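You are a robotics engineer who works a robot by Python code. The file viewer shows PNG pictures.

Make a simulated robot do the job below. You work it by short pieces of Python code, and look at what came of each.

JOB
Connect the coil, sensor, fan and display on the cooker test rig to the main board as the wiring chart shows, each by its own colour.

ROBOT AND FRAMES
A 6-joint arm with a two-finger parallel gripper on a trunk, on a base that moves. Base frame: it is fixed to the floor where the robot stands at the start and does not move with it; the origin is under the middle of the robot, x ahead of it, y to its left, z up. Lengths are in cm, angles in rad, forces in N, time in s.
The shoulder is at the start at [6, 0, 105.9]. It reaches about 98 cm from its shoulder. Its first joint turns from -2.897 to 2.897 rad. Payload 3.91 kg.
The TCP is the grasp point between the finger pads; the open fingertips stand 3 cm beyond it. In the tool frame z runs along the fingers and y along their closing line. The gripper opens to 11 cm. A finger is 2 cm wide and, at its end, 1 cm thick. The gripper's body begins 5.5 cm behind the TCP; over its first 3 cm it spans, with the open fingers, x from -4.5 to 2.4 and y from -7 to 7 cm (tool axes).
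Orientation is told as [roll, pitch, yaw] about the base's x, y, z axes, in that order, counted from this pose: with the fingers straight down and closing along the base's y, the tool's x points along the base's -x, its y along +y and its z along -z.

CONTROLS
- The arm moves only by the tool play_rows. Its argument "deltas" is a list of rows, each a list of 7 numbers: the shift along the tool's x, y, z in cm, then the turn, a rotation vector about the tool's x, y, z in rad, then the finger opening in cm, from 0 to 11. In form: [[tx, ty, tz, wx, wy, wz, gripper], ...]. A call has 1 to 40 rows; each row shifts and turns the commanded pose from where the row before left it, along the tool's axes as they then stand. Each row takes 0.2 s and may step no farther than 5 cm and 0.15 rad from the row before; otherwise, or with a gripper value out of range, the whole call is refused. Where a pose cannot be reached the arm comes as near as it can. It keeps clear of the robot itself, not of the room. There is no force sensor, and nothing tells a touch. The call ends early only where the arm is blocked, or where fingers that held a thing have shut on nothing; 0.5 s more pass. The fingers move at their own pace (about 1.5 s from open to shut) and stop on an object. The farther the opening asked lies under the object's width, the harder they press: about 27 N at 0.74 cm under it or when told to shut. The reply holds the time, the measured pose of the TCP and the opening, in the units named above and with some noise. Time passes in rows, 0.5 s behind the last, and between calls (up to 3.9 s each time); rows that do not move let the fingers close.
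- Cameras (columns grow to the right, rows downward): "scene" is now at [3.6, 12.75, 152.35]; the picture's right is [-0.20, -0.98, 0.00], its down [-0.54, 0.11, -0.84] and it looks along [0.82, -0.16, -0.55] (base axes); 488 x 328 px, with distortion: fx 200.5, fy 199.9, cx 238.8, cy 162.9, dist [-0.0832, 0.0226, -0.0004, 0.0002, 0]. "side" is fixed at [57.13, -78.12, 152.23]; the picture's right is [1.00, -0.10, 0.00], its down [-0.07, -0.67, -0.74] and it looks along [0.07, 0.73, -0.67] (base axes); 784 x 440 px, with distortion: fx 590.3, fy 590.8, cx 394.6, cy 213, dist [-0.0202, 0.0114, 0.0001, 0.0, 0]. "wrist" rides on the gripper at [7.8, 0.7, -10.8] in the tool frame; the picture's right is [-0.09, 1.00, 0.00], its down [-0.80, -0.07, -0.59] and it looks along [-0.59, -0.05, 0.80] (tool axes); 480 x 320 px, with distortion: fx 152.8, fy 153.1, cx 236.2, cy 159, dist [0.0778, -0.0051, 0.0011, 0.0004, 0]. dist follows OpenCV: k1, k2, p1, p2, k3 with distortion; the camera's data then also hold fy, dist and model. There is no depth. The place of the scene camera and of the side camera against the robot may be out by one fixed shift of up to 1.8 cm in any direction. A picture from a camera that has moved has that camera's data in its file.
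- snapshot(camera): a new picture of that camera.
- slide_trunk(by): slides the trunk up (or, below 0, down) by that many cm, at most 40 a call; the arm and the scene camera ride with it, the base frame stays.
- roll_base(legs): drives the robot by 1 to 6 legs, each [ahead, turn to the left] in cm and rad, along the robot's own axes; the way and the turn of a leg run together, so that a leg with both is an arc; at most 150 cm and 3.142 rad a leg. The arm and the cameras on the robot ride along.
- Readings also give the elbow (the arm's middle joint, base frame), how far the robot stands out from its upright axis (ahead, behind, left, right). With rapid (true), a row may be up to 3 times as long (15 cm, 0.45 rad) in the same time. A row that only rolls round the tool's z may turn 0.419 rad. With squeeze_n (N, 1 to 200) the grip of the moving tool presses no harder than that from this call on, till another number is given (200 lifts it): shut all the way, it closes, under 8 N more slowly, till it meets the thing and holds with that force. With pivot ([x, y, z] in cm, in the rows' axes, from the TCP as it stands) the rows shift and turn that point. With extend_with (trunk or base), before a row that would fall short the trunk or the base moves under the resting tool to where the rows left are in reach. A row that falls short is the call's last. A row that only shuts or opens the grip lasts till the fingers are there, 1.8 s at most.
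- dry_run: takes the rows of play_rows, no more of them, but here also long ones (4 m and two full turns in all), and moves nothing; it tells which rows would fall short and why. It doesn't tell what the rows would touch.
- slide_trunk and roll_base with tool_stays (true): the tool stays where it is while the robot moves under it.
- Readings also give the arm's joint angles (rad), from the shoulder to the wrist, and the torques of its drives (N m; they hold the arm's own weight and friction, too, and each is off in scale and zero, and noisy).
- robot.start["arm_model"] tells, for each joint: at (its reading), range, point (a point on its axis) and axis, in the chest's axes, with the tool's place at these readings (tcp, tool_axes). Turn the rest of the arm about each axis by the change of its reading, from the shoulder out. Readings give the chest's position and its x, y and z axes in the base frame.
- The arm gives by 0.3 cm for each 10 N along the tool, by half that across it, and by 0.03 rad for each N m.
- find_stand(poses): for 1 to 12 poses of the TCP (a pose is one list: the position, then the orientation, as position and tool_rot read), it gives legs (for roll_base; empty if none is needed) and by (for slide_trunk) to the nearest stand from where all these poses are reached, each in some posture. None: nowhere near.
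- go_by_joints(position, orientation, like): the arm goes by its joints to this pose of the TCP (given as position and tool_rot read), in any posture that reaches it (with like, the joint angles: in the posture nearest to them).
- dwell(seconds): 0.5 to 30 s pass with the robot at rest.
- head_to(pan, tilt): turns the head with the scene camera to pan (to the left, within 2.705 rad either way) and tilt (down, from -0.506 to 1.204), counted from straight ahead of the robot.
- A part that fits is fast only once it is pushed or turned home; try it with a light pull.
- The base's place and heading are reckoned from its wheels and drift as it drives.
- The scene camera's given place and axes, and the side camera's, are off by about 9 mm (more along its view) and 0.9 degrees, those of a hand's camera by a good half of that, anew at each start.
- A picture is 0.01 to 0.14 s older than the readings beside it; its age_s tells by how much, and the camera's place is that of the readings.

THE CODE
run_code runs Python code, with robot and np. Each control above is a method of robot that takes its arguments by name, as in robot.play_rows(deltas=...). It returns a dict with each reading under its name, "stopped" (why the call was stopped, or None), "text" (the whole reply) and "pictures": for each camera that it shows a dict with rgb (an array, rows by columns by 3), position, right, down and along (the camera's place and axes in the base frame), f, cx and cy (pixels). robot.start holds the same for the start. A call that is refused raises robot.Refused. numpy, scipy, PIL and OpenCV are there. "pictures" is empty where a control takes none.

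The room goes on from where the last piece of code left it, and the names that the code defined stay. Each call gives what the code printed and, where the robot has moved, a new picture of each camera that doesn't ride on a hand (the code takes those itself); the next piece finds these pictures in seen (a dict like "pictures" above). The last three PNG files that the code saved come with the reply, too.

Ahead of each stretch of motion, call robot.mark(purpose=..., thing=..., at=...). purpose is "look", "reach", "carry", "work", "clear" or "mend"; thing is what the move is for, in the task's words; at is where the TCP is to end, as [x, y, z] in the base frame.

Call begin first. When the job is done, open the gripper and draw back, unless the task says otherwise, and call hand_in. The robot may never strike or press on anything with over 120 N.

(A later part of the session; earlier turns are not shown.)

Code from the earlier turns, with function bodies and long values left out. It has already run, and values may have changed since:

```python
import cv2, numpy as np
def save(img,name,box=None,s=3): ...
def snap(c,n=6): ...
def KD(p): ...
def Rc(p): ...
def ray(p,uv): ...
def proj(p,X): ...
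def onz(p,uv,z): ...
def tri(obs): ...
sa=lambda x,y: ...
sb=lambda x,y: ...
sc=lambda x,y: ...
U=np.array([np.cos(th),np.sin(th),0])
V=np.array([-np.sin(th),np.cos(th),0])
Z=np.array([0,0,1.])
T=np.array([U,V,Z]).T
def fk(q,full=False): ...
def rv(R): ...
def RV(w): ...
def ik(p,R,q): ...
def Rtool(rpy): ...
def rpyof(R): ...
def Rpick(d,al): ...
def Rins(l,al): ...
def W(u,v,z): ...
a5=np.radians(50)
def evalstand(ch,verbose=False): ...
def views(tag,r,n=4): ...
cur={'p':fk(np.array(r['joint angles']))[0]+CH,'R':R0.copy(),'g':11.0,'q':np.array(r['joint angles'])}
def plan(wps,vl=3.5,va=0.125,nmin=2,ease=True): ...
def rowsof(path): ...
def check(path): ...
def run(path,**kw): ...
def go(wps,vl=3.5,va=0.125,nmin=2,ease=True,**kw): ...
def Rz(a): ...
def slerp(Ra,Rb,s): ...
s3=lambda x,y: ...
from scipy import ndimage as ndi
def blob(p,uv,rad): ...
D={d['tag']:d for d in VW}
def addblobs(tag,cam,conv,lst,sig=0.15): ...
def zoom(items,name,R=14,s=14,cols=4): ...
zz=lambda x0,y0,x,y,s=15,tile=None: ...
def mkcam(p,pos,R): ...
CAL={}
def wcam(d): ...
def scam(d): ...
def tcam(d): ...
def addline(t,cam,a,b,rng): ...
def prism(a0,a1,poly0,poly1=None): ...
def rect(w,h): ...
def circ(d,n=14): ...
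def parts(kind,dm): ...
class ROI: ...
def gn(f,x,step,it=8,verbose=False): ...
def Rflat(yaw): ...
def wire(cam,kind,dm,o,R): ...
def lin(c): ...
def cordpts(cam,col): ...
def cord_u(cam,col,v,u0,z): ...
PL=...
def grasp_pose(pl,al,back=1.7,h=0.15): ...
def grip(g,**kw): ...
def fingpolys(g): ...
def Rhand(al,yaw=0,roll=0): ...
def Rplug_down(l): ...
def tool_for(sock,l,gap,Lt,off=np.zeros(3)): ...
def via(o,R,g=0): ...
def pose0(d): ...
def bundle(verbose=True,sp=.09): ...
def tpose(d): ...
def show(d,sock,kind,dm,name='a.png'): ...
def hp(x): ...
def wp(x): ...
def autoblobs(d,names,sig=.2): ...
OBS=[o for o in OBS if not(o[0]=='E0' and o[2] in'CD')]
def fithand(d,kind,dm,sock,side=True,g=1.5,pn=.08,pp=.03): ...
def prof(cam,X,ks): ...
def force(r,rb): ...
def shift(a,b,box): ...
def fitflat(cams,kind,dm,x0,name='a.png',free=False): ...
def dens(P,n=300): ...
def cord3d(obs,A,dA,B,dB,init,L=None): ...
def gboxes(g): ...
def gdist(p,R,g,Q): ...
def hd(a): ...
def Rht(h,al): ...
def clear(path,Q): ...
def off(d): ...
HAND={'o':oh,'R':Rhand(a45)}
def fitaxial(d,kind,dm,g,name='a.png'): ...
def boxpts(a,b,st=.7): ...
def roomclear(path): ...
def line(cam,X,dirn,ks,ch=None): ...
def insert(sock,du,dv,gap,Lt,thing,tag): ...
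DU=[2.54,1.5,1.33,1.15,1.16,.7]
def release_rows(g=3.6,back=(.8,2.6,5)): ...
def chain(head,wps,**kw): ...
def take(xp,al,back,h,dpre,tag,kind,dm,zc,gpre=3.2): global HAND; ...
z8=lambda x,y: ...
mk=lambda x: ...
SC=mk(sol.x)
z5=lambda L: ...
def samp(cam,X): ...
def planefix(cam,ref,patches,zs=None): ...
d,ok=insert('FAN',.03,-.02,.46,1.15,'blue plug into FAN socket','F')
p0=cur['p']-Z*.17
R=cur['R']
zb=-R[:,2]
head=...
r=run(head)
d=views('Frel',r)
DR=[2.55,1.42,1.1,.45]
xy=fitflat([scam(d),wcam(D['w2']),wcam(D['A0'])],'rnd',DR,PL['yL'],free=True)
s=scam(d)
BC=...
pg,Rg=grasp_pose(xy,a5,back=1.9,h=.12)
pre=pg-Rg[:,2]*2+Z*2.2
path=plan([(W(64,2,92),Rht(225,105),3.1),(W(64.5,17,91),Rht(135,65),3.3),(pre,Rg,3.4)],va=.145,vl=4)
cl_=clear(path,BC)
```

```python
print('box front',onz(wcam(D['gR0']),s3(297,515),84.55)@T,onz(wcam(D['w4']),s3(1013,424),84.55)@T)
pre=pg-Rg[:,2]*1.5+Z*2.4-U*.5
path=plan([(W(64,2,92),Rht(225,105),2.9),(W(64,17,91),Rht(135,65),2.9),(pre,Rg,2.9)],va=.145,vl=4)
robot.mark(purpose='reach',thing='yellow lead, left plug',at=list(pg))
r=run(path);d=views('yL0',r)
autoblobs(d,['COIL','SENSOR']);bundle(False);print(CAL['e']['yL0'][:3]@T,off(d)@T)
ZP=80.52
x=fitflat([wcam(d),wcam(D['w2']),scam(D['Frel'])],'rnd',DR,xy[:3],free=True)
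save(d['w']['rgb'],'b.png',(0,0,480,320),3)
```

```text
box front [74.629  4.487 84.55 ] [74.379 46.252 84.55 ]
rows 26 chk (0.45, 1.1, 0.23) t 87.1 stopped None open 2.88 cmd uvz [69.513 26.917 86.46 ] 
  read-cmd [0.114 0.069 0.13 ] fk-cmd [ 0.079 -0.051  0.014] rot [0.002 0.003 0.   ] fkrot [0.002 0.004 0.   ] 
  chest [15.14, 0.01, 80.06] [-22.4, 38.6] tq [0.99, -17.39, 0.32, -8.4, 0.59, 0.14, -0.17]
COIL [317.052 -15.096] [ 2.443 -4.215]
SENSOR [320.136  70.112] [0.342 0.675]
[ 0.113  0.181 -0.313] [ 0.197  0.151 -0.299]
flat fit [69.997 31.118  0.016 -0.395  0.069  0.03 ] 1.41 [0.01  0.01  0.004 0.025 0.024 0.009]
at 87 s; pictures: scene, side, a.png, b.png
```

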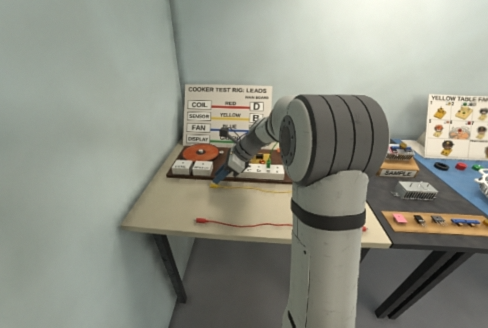

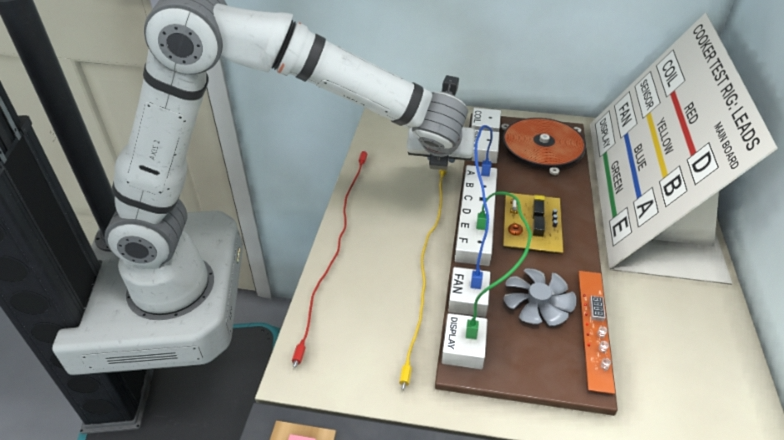

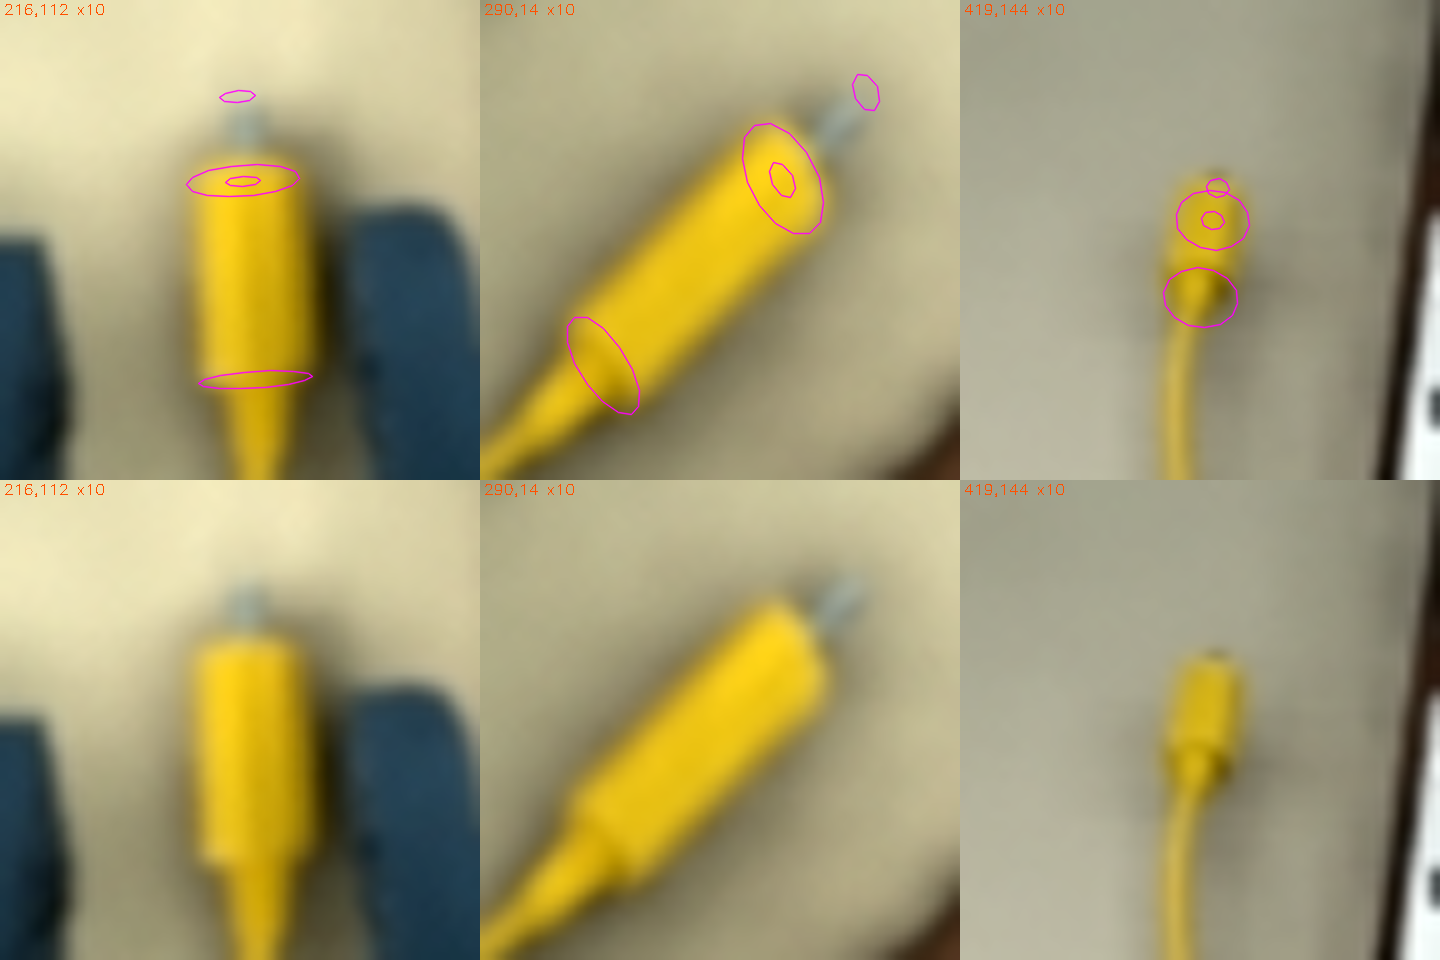

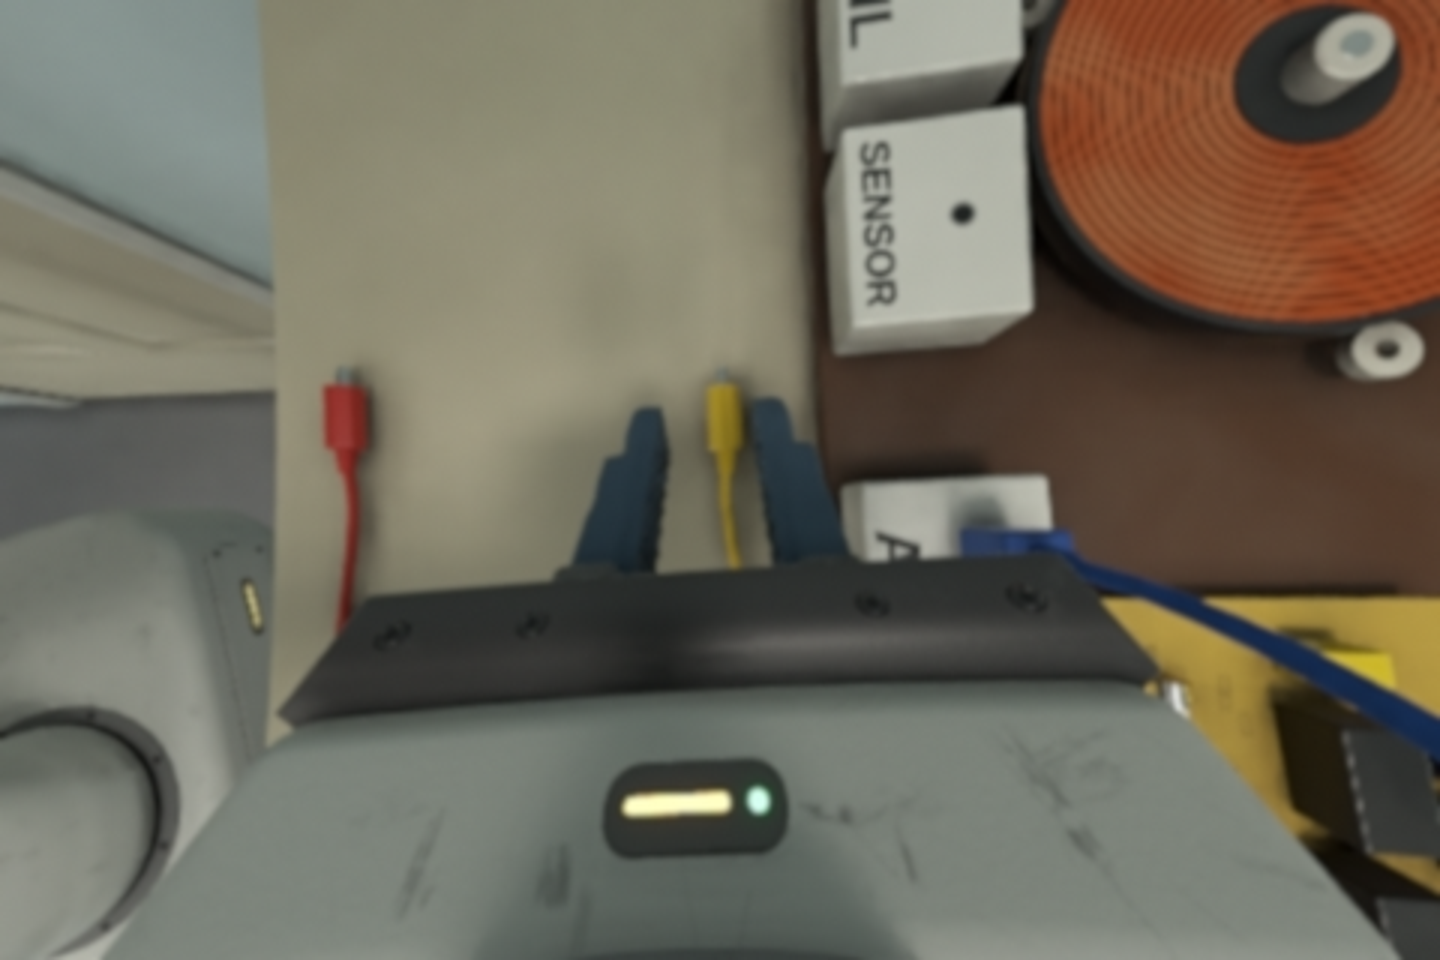

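```python
OBS[:]=[o for o in OBS if not(o[0]=='yL0' and o[2]=='COIL')];bundle(False);print(CAL['e']['yL0'][:3]@T,off(d)@T,CAL['x'][14:28])
DR=[2.55,1.36,1.05,.5]
x=fitflat([wcam(d),wcam(D['w2']),scam(D['Frel'])],'rnd',DR,xy[:3],free=True,name=None)
xy=fitflat([wcam(d)],'rnd',DR,x[:3],name='b.png');xy[2]=(xy[2]+x[2])/2
assert abs(x[3])<.2 and np.abs(off(d)).max()<.2
d=take(xy,a5,1.88,.13,d,'yL1','rnd',DR,80.52,gpre=2.7)
```

```text
[-0.028  0.044  0.011] [0.057 0.014 0.025] [ 78.026   0.003  84.55   43.067  35.088  24.351   3.5    -2.386 -11.392  50.233   0.002  79.827  54.18  -23.274]
flat fit [69.947 31.047  0.01  -0.121  0.001  0.007] 1.28 [0.009 0.009 0.004 0.025 0.028 0.009]
flat fit [69.938 31.029  0.013] 1.2 [0.014 0.006 0.006]
rows 5 chk (0.77, 1.03, 0.02) t 89.0 stopped None open 1.25 cmd uvz [69.958 27.958 82.903] 
  read-cmd [0.133 0.099 0.097] fk-cmd [0.104 0.028 0.053] rot [ 0.001  0.    -0.004] fkrot [ 0.002 -0.001 -0.002] 
  chest [15.14, 0.01, 80.06] [-22.4, 38.6] tq [0.31, -17.1, 0.55, -8.58, 0.46, 0.25, -0.15]
oh [ 0.72  -0.065  3.79 ] corner z 0.16675946928815222
axial [ 0.009 -0.046 -0.019] 2.222680985541883
at 89 s; pictures: scene, side, b.png, a.png
```

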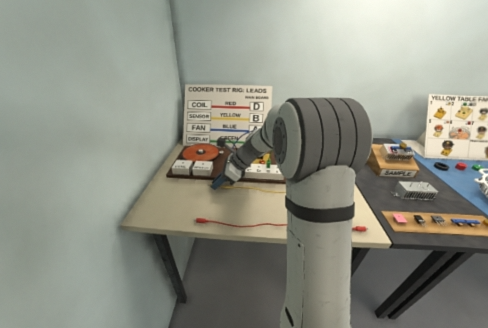

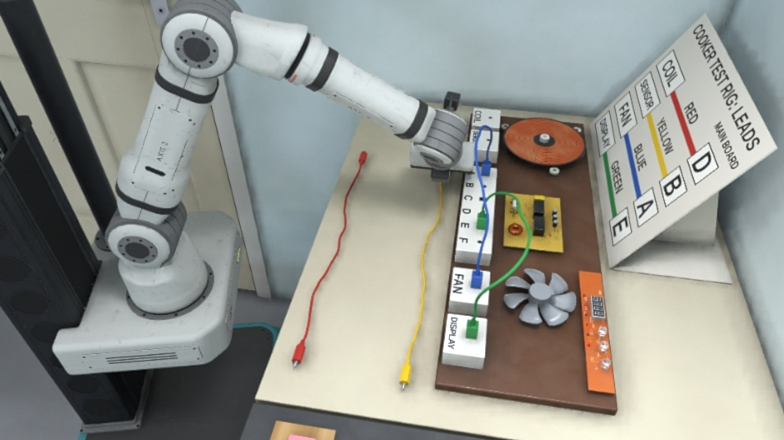

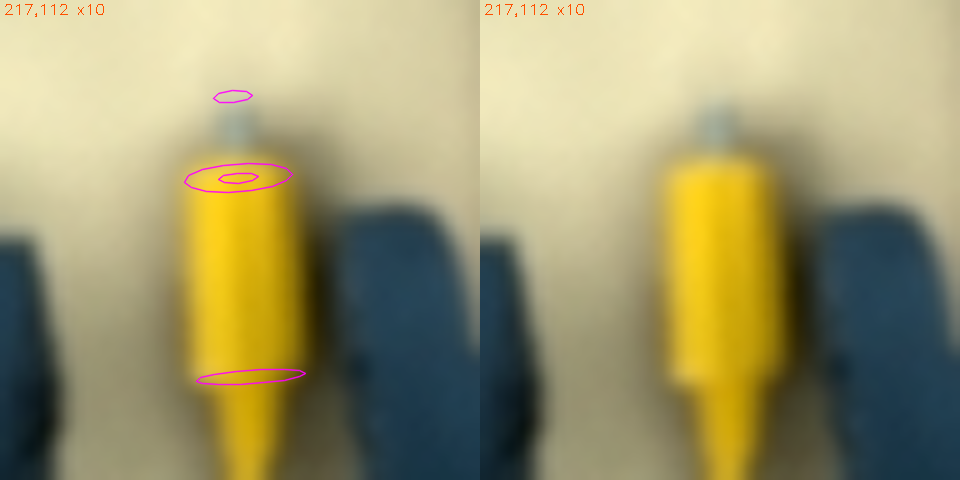

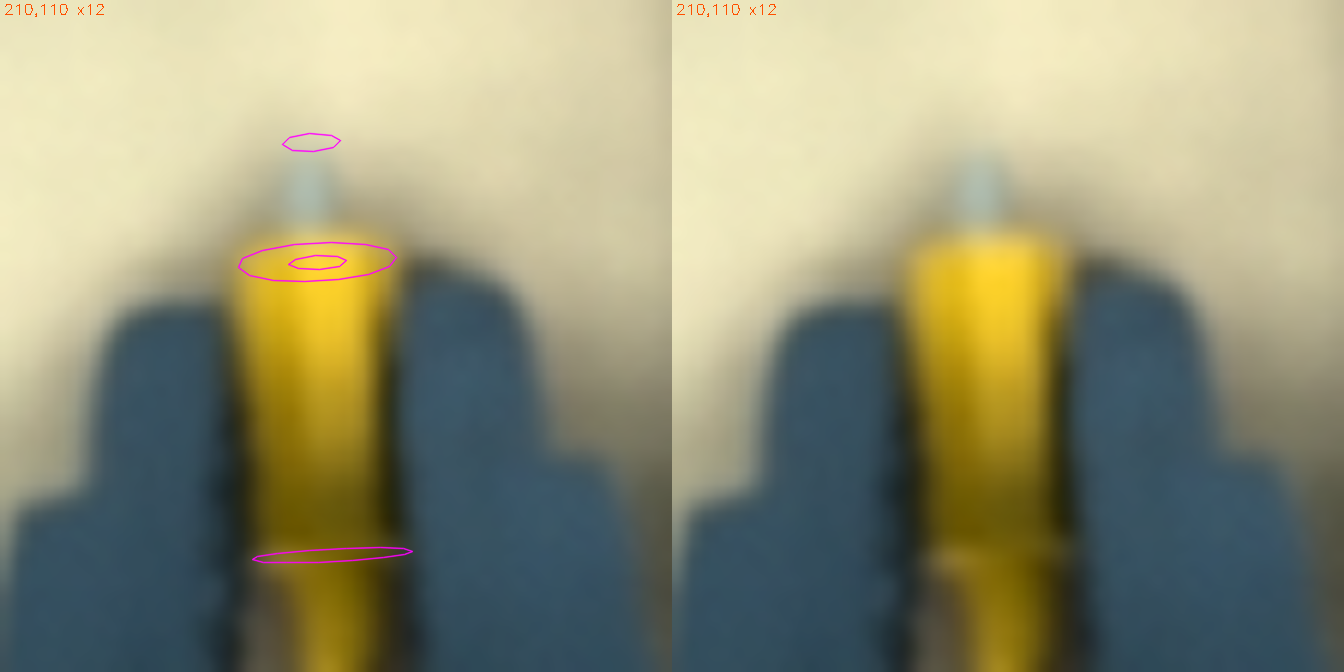

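```python
DR=[2.55,1.36,1.0,.48]
ph,Ri=tool_for('SENSOR',-U,0.5,DR[2],off=U*.22);Ra=cur['R']
p1=plan([via(W(67.5,32.5,83.5),slerp(Ra,Ri,.02)),via(W(57,39,87),slerp(Ra,Ri,.25)),via(W(57,41,88.5),slerp(Ra,Ri,.68)),via(W(68,38,88.5),slerp(Ra,Ri,.9)),via(W(77,35.3,87.3),Ri),(ph,Ri,0)],va=.145,vl=3.3)
print(len(p1),check(p1),roomclear(p1),clear(p1,BC))
for p,R,g in p1[::2]:print(((p+R@HAND['o'])@T).round(1),((R@HAND['R'])[:,0]@T).round(2))
```

```text
21 (0.65, 0.55, 0.14) {'table': np.float64(5.7), 'wall': np.float64(7.8), 'rig': np.float64(2.0), 'fing': [2.9, 4.7, 7.2, 9.8, 12.6, 14.9, 15.8, 16.1, 16.3, 16.5, 16.6, 16.6, 16.6, 15.2, 12.4, 9.7, 7.4, 5.0, 3.6, 2.8, 1.8]} [ 0.8  2.2  4.5  7.7 11.3 15.4 18.5 21.2 22.7 23.9 25.1 25.5 25.3 23.7 20.7 17.8 15.2 12.8 10.9  8.7  7.8]
[69.3 31.4 81.5] [-0.02  1.   -0.  ]
[65.3 33.8 84.6] [-0.07  1.   -0.06]
[60.1 36.8 86.1] [-0.17  0.97 -0.18]
[56.9 39.2 87.1] [-0.27  0.89 -0.37]
[56.6 40.4 87.8] [-0.33  0.77 -0.55]
[56.6 41.  88.2] [-0.34  0.61 -0.72]
[57.  41.  88.5] [-0.29  0.43 -0.86]
[62.  39.6 88.5] [-0.2   0.25 -0.95]
[68.6 37.8 88.5] [-0.1   0.11 -0.99]
[75.  35.8 87.9] [-0.01  0.01 -1.  ]
[78.2 35.1 86. ] [-0. -0. -1.]
at 89 s; pictures: none, as the robot has not moved
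```

```python
robot.mark(purpose='carry',thing='yellow lead to SENSOR socket',at=list(ph))
r=run(p1);d=views('S0h',r,6);D[d['tag']]=d
show(d,'SENSOR','rnd',DR);save(d['w']['rgb'],'b.png',(0,0,480,320),3)
def rprof(d,sock,ch):
    ks=np.arange(-1.3,1.51,.1);X=CAL['X'][sock];s=scam(d);c=wcam(d);gr=[1/3]*3
    print('k | side: hole, now z0, z.6, body z1.7, z3.8, z4.3 | wrist v: hole, pin z1, body z1.5 | wrist z')
    print(np.c_[ks,line(CAL['side'],X,U,ks,gr),line(s,X,U,ks,gr),line(s,X+Z*.6,U,ks,gr),line(s,X+Z*1.5,U,ks,ch),line(s,X+Z*3.8,U,ks,ch),line(s,X+Z*4.7,U,ks,ch),line(c,X+Z*.05,V,ks,gr),line(c,X+Z*.95,V,ks,gr),line(c,X+Z*1.5,V,ks,ch),line(c,X,Z,ks,gr),line(c,X,Z,ks,ch)].round(1))
rprof(d,'SENSOR',[1,0,-1])
```

```text
rows 21 chk (0.65, 0.55, 0.14) t 93.7 stopped None open 1.25 cmd uvz [75.738 35.08  89.046] 
  read-cmd [0.248 0.042 0.004] fk-cmd [ 0.115  0.029 -0.035] rot [ 0.001 -0.003 -0.005] fkrot [ 0.001 -0.003 -0.005] 
  chest [15.13, 0.01, 80.06] [-22.4, 38.6] tq [0.53, -16.81, 0.36, -9.36, -0.71, -0.13, -0.09]
k | side: hole, now z0, z.6, body z1.7, z3.8, z4.3 | wrist v: hole, pin z1, body z1.5 | wrist z
[[ -1.3 218.4 143.7 143.1 -42.7 -45.  -31.5 158.6  97.9  78.  128.4   9. ]
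 [ -1.2 218.8 142.8 141.1 -37.4 -46.  -30.3 157.4  98.9  78.  121.6   8.1]
 [ -1.1 219.1 141.5 138.8 -35.6 -46.1 -29.3 156.6  99.7  77.9 115.    7.3]
 [ -1.  219.3 139.3 136.8 -35.9 -44.6 -28.8 155.8 101.   78.3 112.8   7. ]
 [ -0.9 219.7 136.7 135.8 -37.  -41.1 -28.4 155.6 101.9  78.4 113.2   6.9]
 [ -0.8 220.1 134.5 134.6 -37.9 -34.8 -27.7 154.2 102.3  79.  115.5   6.7]
 [ -0.7 220.5 133.9 132.8 -38.6 -25.2 -25.8 150.6 102.3  79.6 118.6   7. ]
 [ -0.6 217.9 132.  130.8 -38.8 -11.7 -21.9 147.3 102.2  81.2 119.    7.5]
 [ -0.5 208.  124.5 128.9 -38.2   5.8 -14.3 143.2 103.2  82.8 118.6   8.2]
 [ -0.4 187.3 111.5 126.7 -36.4  25.8  -1.6 133.9 103.7  84.8 120.1   9.1]
 [ -0.3 154.4  97.  123.4 -33.6  46.5  16.4 117.2 106.9  83.2 122.2   9.6]
 [ -0.2 119.1  91.2 119.5 -30.4  66.4  38.5  99.  112.7  78.3 122.5   9.9]
 [ -0.1  94.9 102.9 120.1 -28.1  84.1  61.1  87.8 114.4  71.7 114.3   9.9]
 [  0.   85.6 123.2 132.  -27.6  98.6  79.4  83.8 108.7  65.   94.5  10.2]
 [  0.1  91.6 136.6 144.9 -29.4 109.7  88.7  85.3 100.6  60.9  81.6  10.8]
 [  0.2 113.5 131.5 136.6 -32.  118.1  87.   90.3  97.   61.1 107.   12.1]
 [  0.3 149.4 104.4 108.9 -32.2 124.9  76.9 100.4  98.1  63.6 141.8  14. ]
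 [  0.4 185.2  76.7  80.6 -28.3 130.9  63.3 112.7  99.8  66.4 156.8  15.2]
 [  0.5 207.9  71.4  69.  -19.8 136.4  52.8 121.6 101.7  67.6 154.8  16.5]
 [  0.6 218.3  91.4  87.1  -8.9 140.6  50.1 125.  102.   67.7 140.6  17.4]
 [  0.7 220.7 130.  125.5   0.5 140.8  57.3 126.2 101.2  68.9 120.9  16.6]
 [  0.8 220.  167.5 164.3   6.2 133.4  70.7 126.9 101.6  71.3 111.3  16. ]
 [  0.9 219.6 189.1 190.9   6.8 117.2  83.5 126.5 101.   72.7 109.3  14.7]
 [  1.  219.6 197.9 198.6   4.   93.2  88.6 124.7 100.5  71.7 107.9  13.8]
 [  1.1 219.6 199.7 196.1   0.6  65.8  81.4 123.5 101.5  67.1 105.8  15. ]
 [  1.2 219.8 199.2 194.7  -2.5  40.3  64.7 122.4 100.   56.9 102.1  19.4]
 [  1.3 220.2 199.  194.7  -4.4  20.1  44.1 122.5  99.5  43.2  96.1  30.7]
 [  1.4 220.5 199.  194.2  -5.4   7.1  25.4 123.  101.3  30.   86.1  47.5]
 [  1.5 221.2 199.4 194.2  -5.8   0.6  12.7 123.5  98.3  19.8  76.3  65. ]]
at 94 s; pictures: scene, side, a.png, b.png
```

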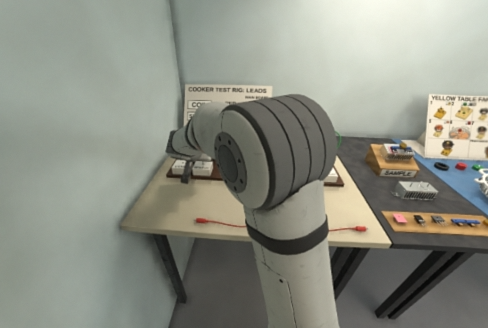

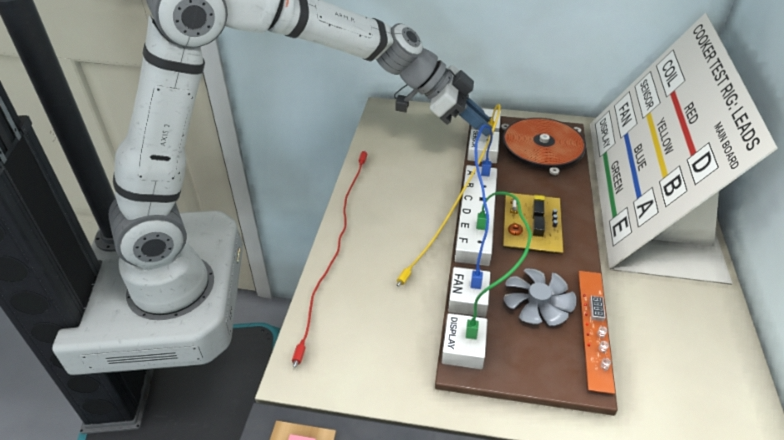

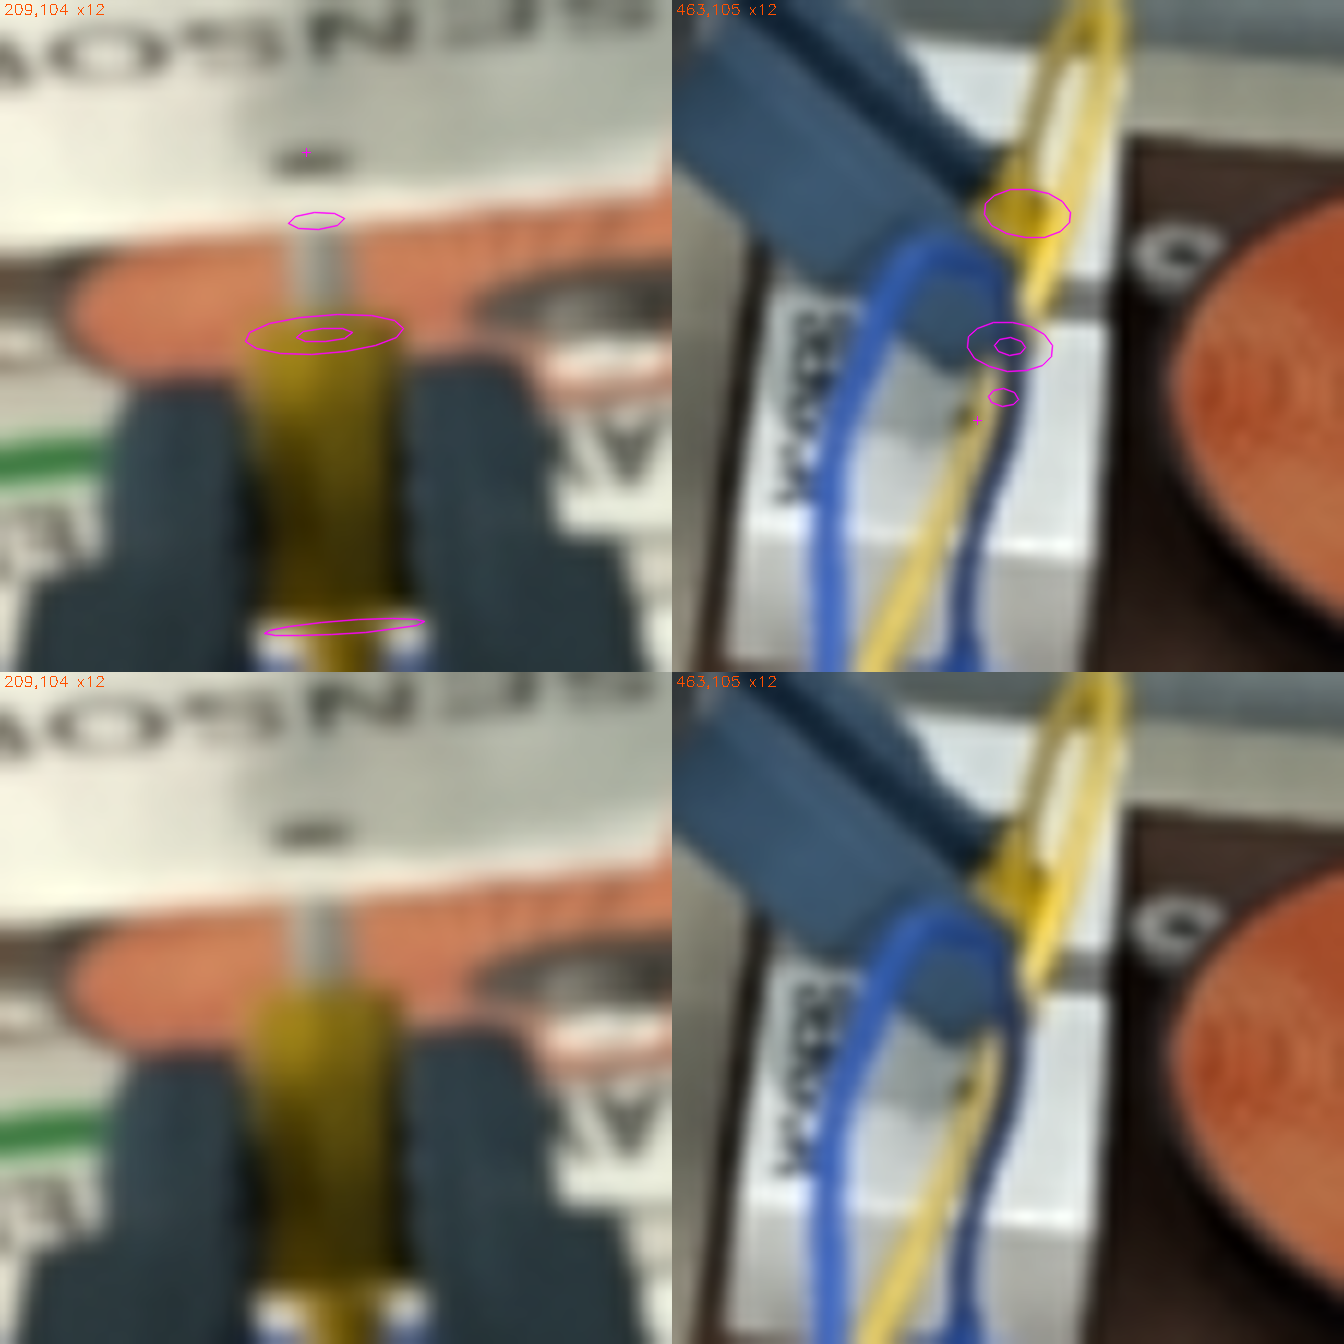

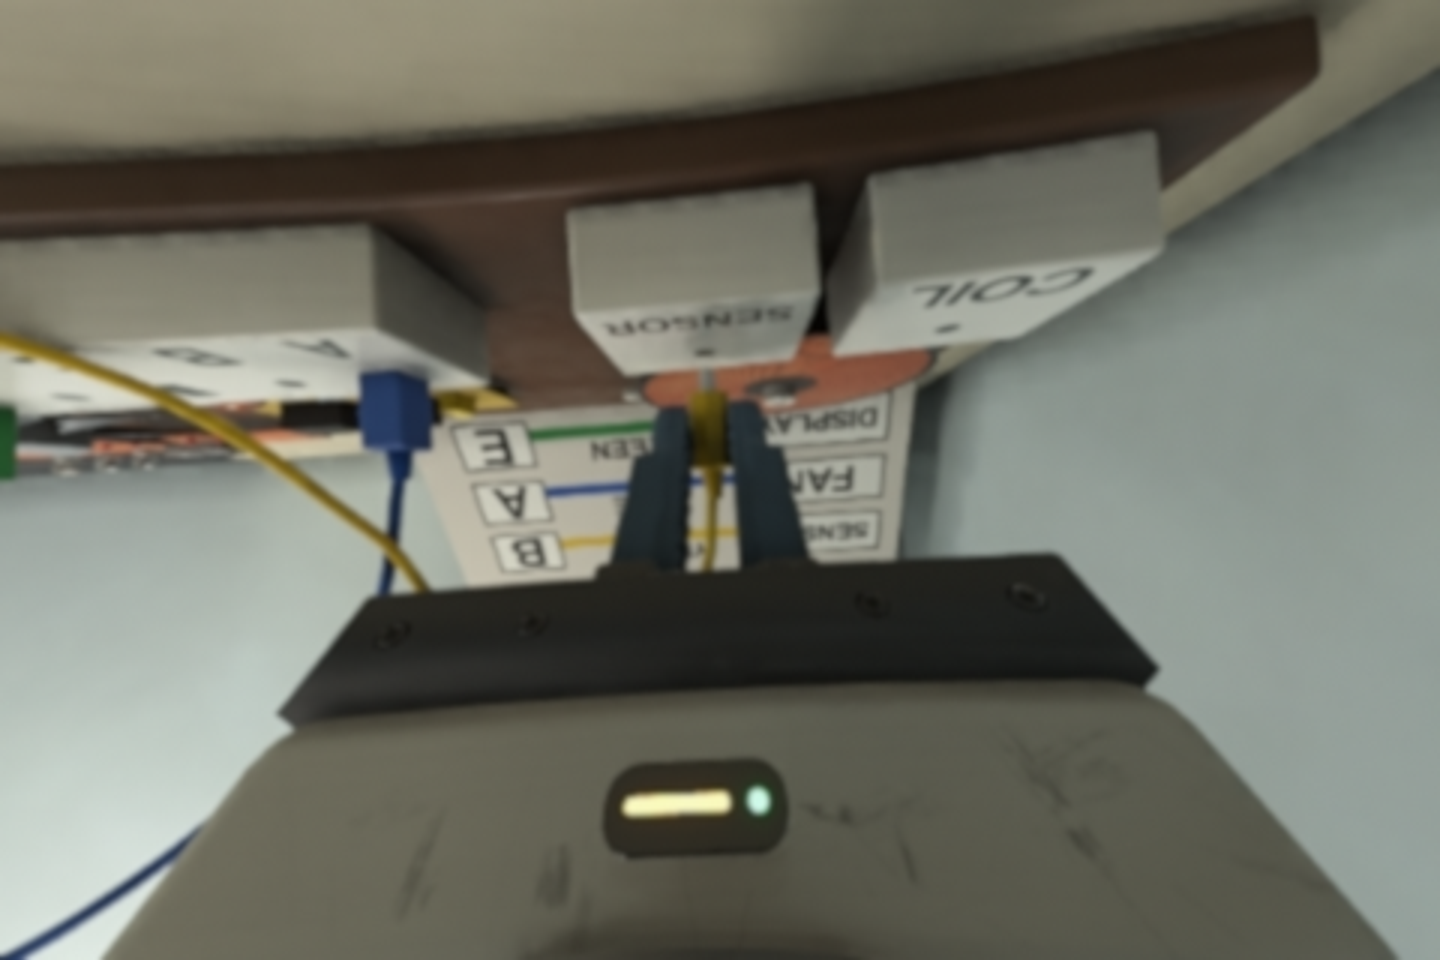

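```python
autoblobs(d,['SENSOR','COIL','B'],.3);bundle(False);print(CAL['e']['S0h'][:3]@T)
p_,R_=tpose(d);X=CAL['X']['SENSOR'];print('model front',(p_+R_@HAND['o']-X)@T)
s=scam(d);c=wcam(d)
ks=np.arange(-.9,1.3,.1)
print(np.c_[(ks,)+tuple(line(s,X+Z*z,U,ks,[1,0,-1]) for z in(4.1,4.4,4.7,5.0,5.3))+tuple(line(c,X+Z*z,V,ks,ch) for z,ch in((0,[0,1,0]),(.95,[1,-1,0]),(1.5,[0,1,-1]),(2,[1,0,-1])))].round(1))
zoom([(s,proj(s,X+Z*3),[proj(s,[X,X+Z*6])]),(s,proj(s,X+Z*3))],'a.png',R=18,s=20)
```

```text
SENSOR [234.038 116.21 ] [0.692 0.296]
COIL [315.748 107.997] [-1.378  6.912]
B [ 95.177 126.541] [ 3.659 11.561]
[-0.247 -0.02  -0.539]
model front [0.073 0.015 0.898]
[[ -0.9 -31.2 -27.  -28.4 -30.5 -29.1 117.2  51.6   0.2  -9.6]
 [ -0.8 -24.1 -23.2 -27.7 -30.4 -27.5 118.9  48.2   7.6  -2.9]
 [ -0.7 -13.4 -17.4 -25.8 -29.6 -25.5 120.1  42.2  19.3   8.8]
 [ -0.6   1.3  -8.3 -21.8 -27.2 -22.6 120.4  35.1  32.6  22.2]
 [ -0.5  19.5   4.7 -14.2 -22.1 -18.5 119.7  29.2  45.5  33.8]
 [ -0.4  40.3  21.7  -1.5 -12.9 -12.5 120.3  25.4  54.5  41.5]
 [ -0.3  62.   41.9  16.5   1.4  -4.  124.2  22.8  58.5  46. ]
 [ -0.2  82.2  63.8  38.7  20.2   7.4 129.4  20.4  58.8  48.7]
 [ -0.1  99.   84.2  61.2  40.3  21.3 131.8  18.1  56.5  50.6]
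 [ -0.  111.5  99.5  79.5  57.6  35.4 129.5  16.5  54.2  51.8]
 [  0.1 118.8 107.2  88.8  67.8  46.6 126.5  15.6  52.1  51.9]
 [  0.2 121.2 106.2  87.1  68.7  51.8 126.8  16.1  50.   50.8]
 [  0.3 120.2  98.8  77.   61.   49.3 127.4  17.   46.9  47.2]
 [  0.4 118.   88.7  63.3  48.9  41.5 126.1  18.7  41.   38.3]
 [  0.5 116.9  81.4  52.8  38.4  32.8 123.6  21.9  31.   23.4]
 [  0.6 118.4  80.7  50.1  34.8  29.1 122.5  27.1  18.6   7.2]
 [  0.7 120.8  86.2  57.3  41.8  34.3 123.3  34.2   7.6  -5.5]
 [  0.8 120.7  94.5  70.8  56.4  48.2 123.4  42.    0.3 -12.3]
 [  0.9 113.9  98.7  83.5  73.2  66.3 123.1  46.3  -3.2 -15. ]
 [  1.   98.2  94.2  88.6  84.   80.7 123.6  47.1  -4.4 -15.8]
 [  1.1  75.7  79.6  81.3  83.4  85.4 123.2  44.8  -4.8 -16.1]
 [  1.2  50.7  58.1  64.6  71.7  77.7 120.4  38.3  -4.8 -15.8]]
at 94 s; pictures: a.png
```

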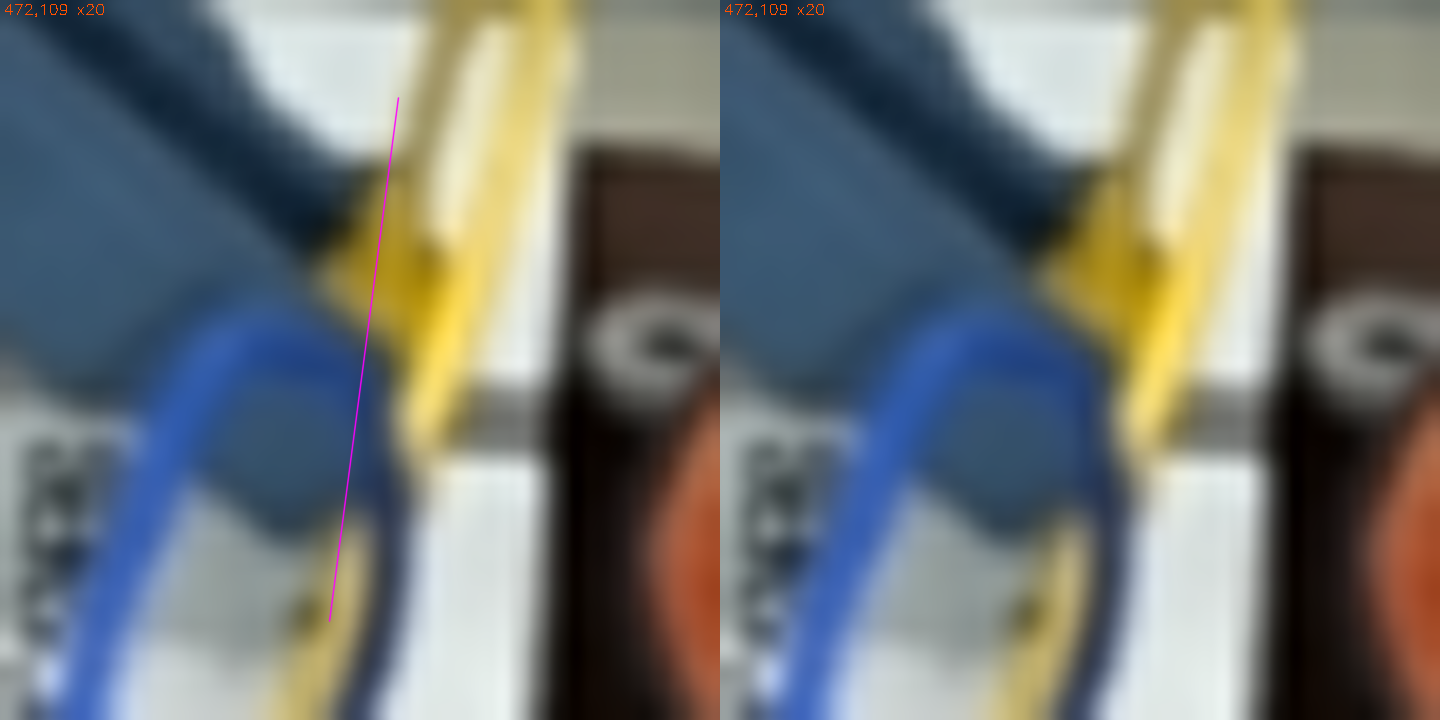

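```python
def darkpt(p,m,rx=3,ry=2.):
    g=ndi.gaussian_filter(p['f32'].mean(2),(.5,1.6))/ndi.gaussian_filter(p['f32'].mean(2),(1.6,2.5));xs=np.arange(-rx,rx+.01,.05);ys=np.arange(-ry,ry+.01,.05);XX,YY=np.meshgrid(m[0]+xs,m[1]+ys)
    v=ndi.map_coordinates(g,[YY,XX],order=3);i=np.unravel_index(v.argmin(),v.shape);return np.array([XX[i],YY[i]])
def flatblobs(d,names,sig=.3):
    OBS[:]=[o for o in OBS if o[0]!=d['tag']];D[d['tag']]=d
    for k in('cam','pose','e'):CAL[k].pop(d['tag'],None)
    c=wcam(d)
    for n in names:
        m=proj(c,CAL['X'][n]);b=darkpt(d['w'],m+[0,.8]);print(n,m,b-m);OBS.append((d['tag'],'w',n,b,sig))
    bundle(False);print('view offset',CAL['e'][d['tag']][:3]@T,'row',CAL['x'][14:19])
OBS[:]=[o for o in OBS if o[0]!='S0h'];bundle(False)
flatblobs(d,['SENSOR','COIL','B','D'])
p_,R_=tpose(d);X=CAL['X']['SENSOR'];print('model front',(p_+R_@HAND['o']-X)@T)
s=scam(d);c=wcam(d);print('hole resid',darkpt(d['w'],proj(c,X))-proj(c,X))
ks=np.arange(-.9,1.01,.1)
print(np.c_[(ks,line(CAL['side'],X,U,ks,[0,1,0]))+tuple(line(s,X+Z*z,U,ks,[1,0,-1]) for z in(4.1,4.7,5.0))+tuple(line(c,X+Z*z,V,ks,ch) for z,ch in((0,[0,1,0]),(.95,[1,-1,0]),(1.5,[0,1,-1]),(2,[1,0,-1])))].round(1))
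show(d,'SENSOR','rnd',DR)
```

```text
SENSOR [234.038 116.21 ] [0.4 0.9]
COIL [315.748 107.997] [-0.4  1.1]
B [ 95.177 126.541] [1.6  0.95]
D [ 21.448 130.999] [1.5  0.95]
view offset [-0.074 -0.028 -0.052] row [78.029  0.003 84.571 43.059 35.09 ]
model front [ 0.269 -0.003  1.41 ]
hole resid [ 0.05 -0.05]
[[ -0.9 222.4 -31.1 -28.4 -30.5 160.1  51.2  23.4   0.3]
 [ -0.8 222.9 -24.  -27.7 -30.4 157.9  50.7  27.9  13.7]
 [ -0.7 223.4 -13.2 -25.8 -29.6 155.2  50.8  35.9  31.6]
 [ -0.6 220.8   1.5 -21.8 -27.2 152.4  50.8  46.   49. ]
 [ -0.5 210.7  19.8 -14.1 -22.  147.1  49.   55.6  63.6]
 [ -0.4 189.8  40.6  -1.3 -12.7 134.8  43.4  62.5  73. ]
 [ -0.3 156.8  62.3  16.8   1.7 115.2  32.6  65.3  76.8]
 [ -0.2 121.5  82.4  39.   20.5  97.1  18.3  64.8  76.7]
 [ -0.1  97.3  99.3  61.5  40.6  87.2   7.5  61.9  73.3]
 [ -0.   88.  111.6  79.7  57.9  84.8   2.6  57.9  69.5]
 [  0.1  93.9 118.9  88.8  67.8  86.9   4.5  55.2  66.6]
 [  0.2 115.8 121.2  86.9  68.7  93.1  13.5  53.6  64.1]
 [  0.3 151.7 120.2  76.7  60.8 106.1  27.3  51.6  60. ]
 [  0.4 187.6 118.   63.   48.7 120.   40.7  47.9  51.8]
 [  0.5 210.4 116.9  52.7  38.2 127.7  48.4  41.5  38.4]
 [  0.6 221.  118.4  50.2  34.9 130.4  51.1  34.1  21.8]
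 [  0.7 223.6 120.8  57.6  42.  131.2  52.2  27.3   6.1]
 [  0.8 223.1 120.7  71.1  56.7 131.6  52.3  22.5  -5.2]
 [  0.9 222.7 113.8  83.7  73.5 131.1  52.3  20.6 -10.4]
 [  1.  222.6  97.8  88.6  84.1 129.5  52.7  19.4 -11.9]]
at 94 s; pictures: a.png
```

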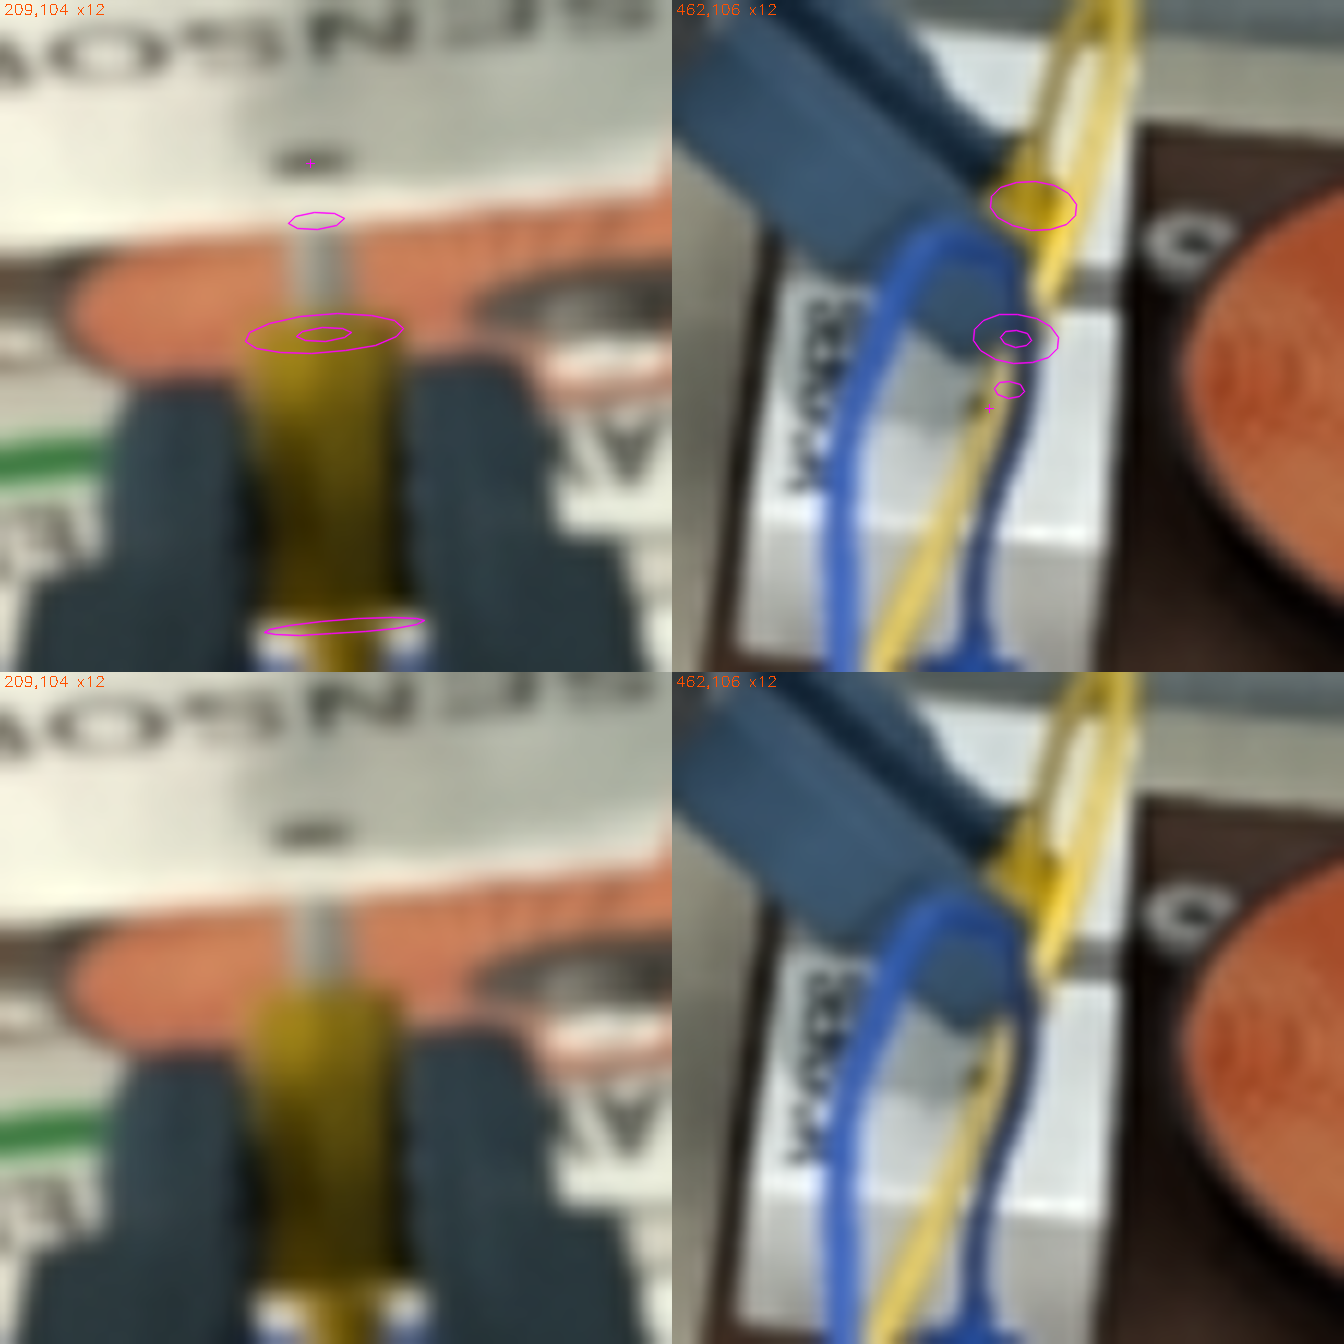

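```python
d,ok=insert('SENSOR',-.12,0,.45,1.03,'yellow plug into SENSOR socket','S')
if not ok: show(d,'SENSOR','rnd',DR)
save(d['s']['rgb'],'b.png',(370,90,540,310),5)
```

```text
rows 6 chk (0.76, 0.54, 0.01) t 95.0 stopped None open 1.25 cmd uvz [75.618 35.08  88.046] 
  read-cmd [0.105 0.054 0.264] fk-cmd [0.081 0.069 0.226] rot [ 0.003 -0.006 -0.005] fkrot [ 0.001 -0.007 -0.006] 
  chest [15.12, 0.01, 80.07] [-22.4, 38.6] tq [0.14, -15.0, 0.7, -7.17, -0.32, -0.22, -0.08]
ENTER lag 0.26 force [-1.542  0.389 -3.373]
rows 5 chk (0.75, 0.53, 0.01) t 96.2 stopped None open 1.25 cmd uvz [75.618 35.08  86.966] 
  read-cmd [0.097 0.124 0.704] fk-cmd [0.047 0.106 0.543] rot [ 0.003 -0.016 -0.004] fkrot [ 0.002 -0.016 -0.004] 
  chest [15.11, 0.03, 80.01] [-22.4, 38.6] tq [-0.26, -8.74, 0.88, -3.41, 0.53, -0.12, -0.04]
PRESS force [ -0.91    0.499 -12.333] travel [-0.188  0.077 -1.502]
rows 4 chk (0.75, 0.53, 0.04) t 97.3 stopped None open 1.25 cmd uvz [75.618 35.08  87.809] 
  read-cmd [ 0.145  0.137 -0.099] fk-cmd [ 0.015  0.066 -0.112] rot [ 0.001 -0.001 -0.004] fkrot [ 0.001 -0.003 -0.005] 
  chest [15.15, -0.01, 80.04] [-22.4, 38.6] tq [-0.06, -20.39, 0.56, -10.5, -0.78, -0.01, -0.11]
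PULL force [-4.277 -0.741  5.064] rise [-0.032 -0.04   0.188]
at 97 s; pictures: scene, side, a.png, b.png
```

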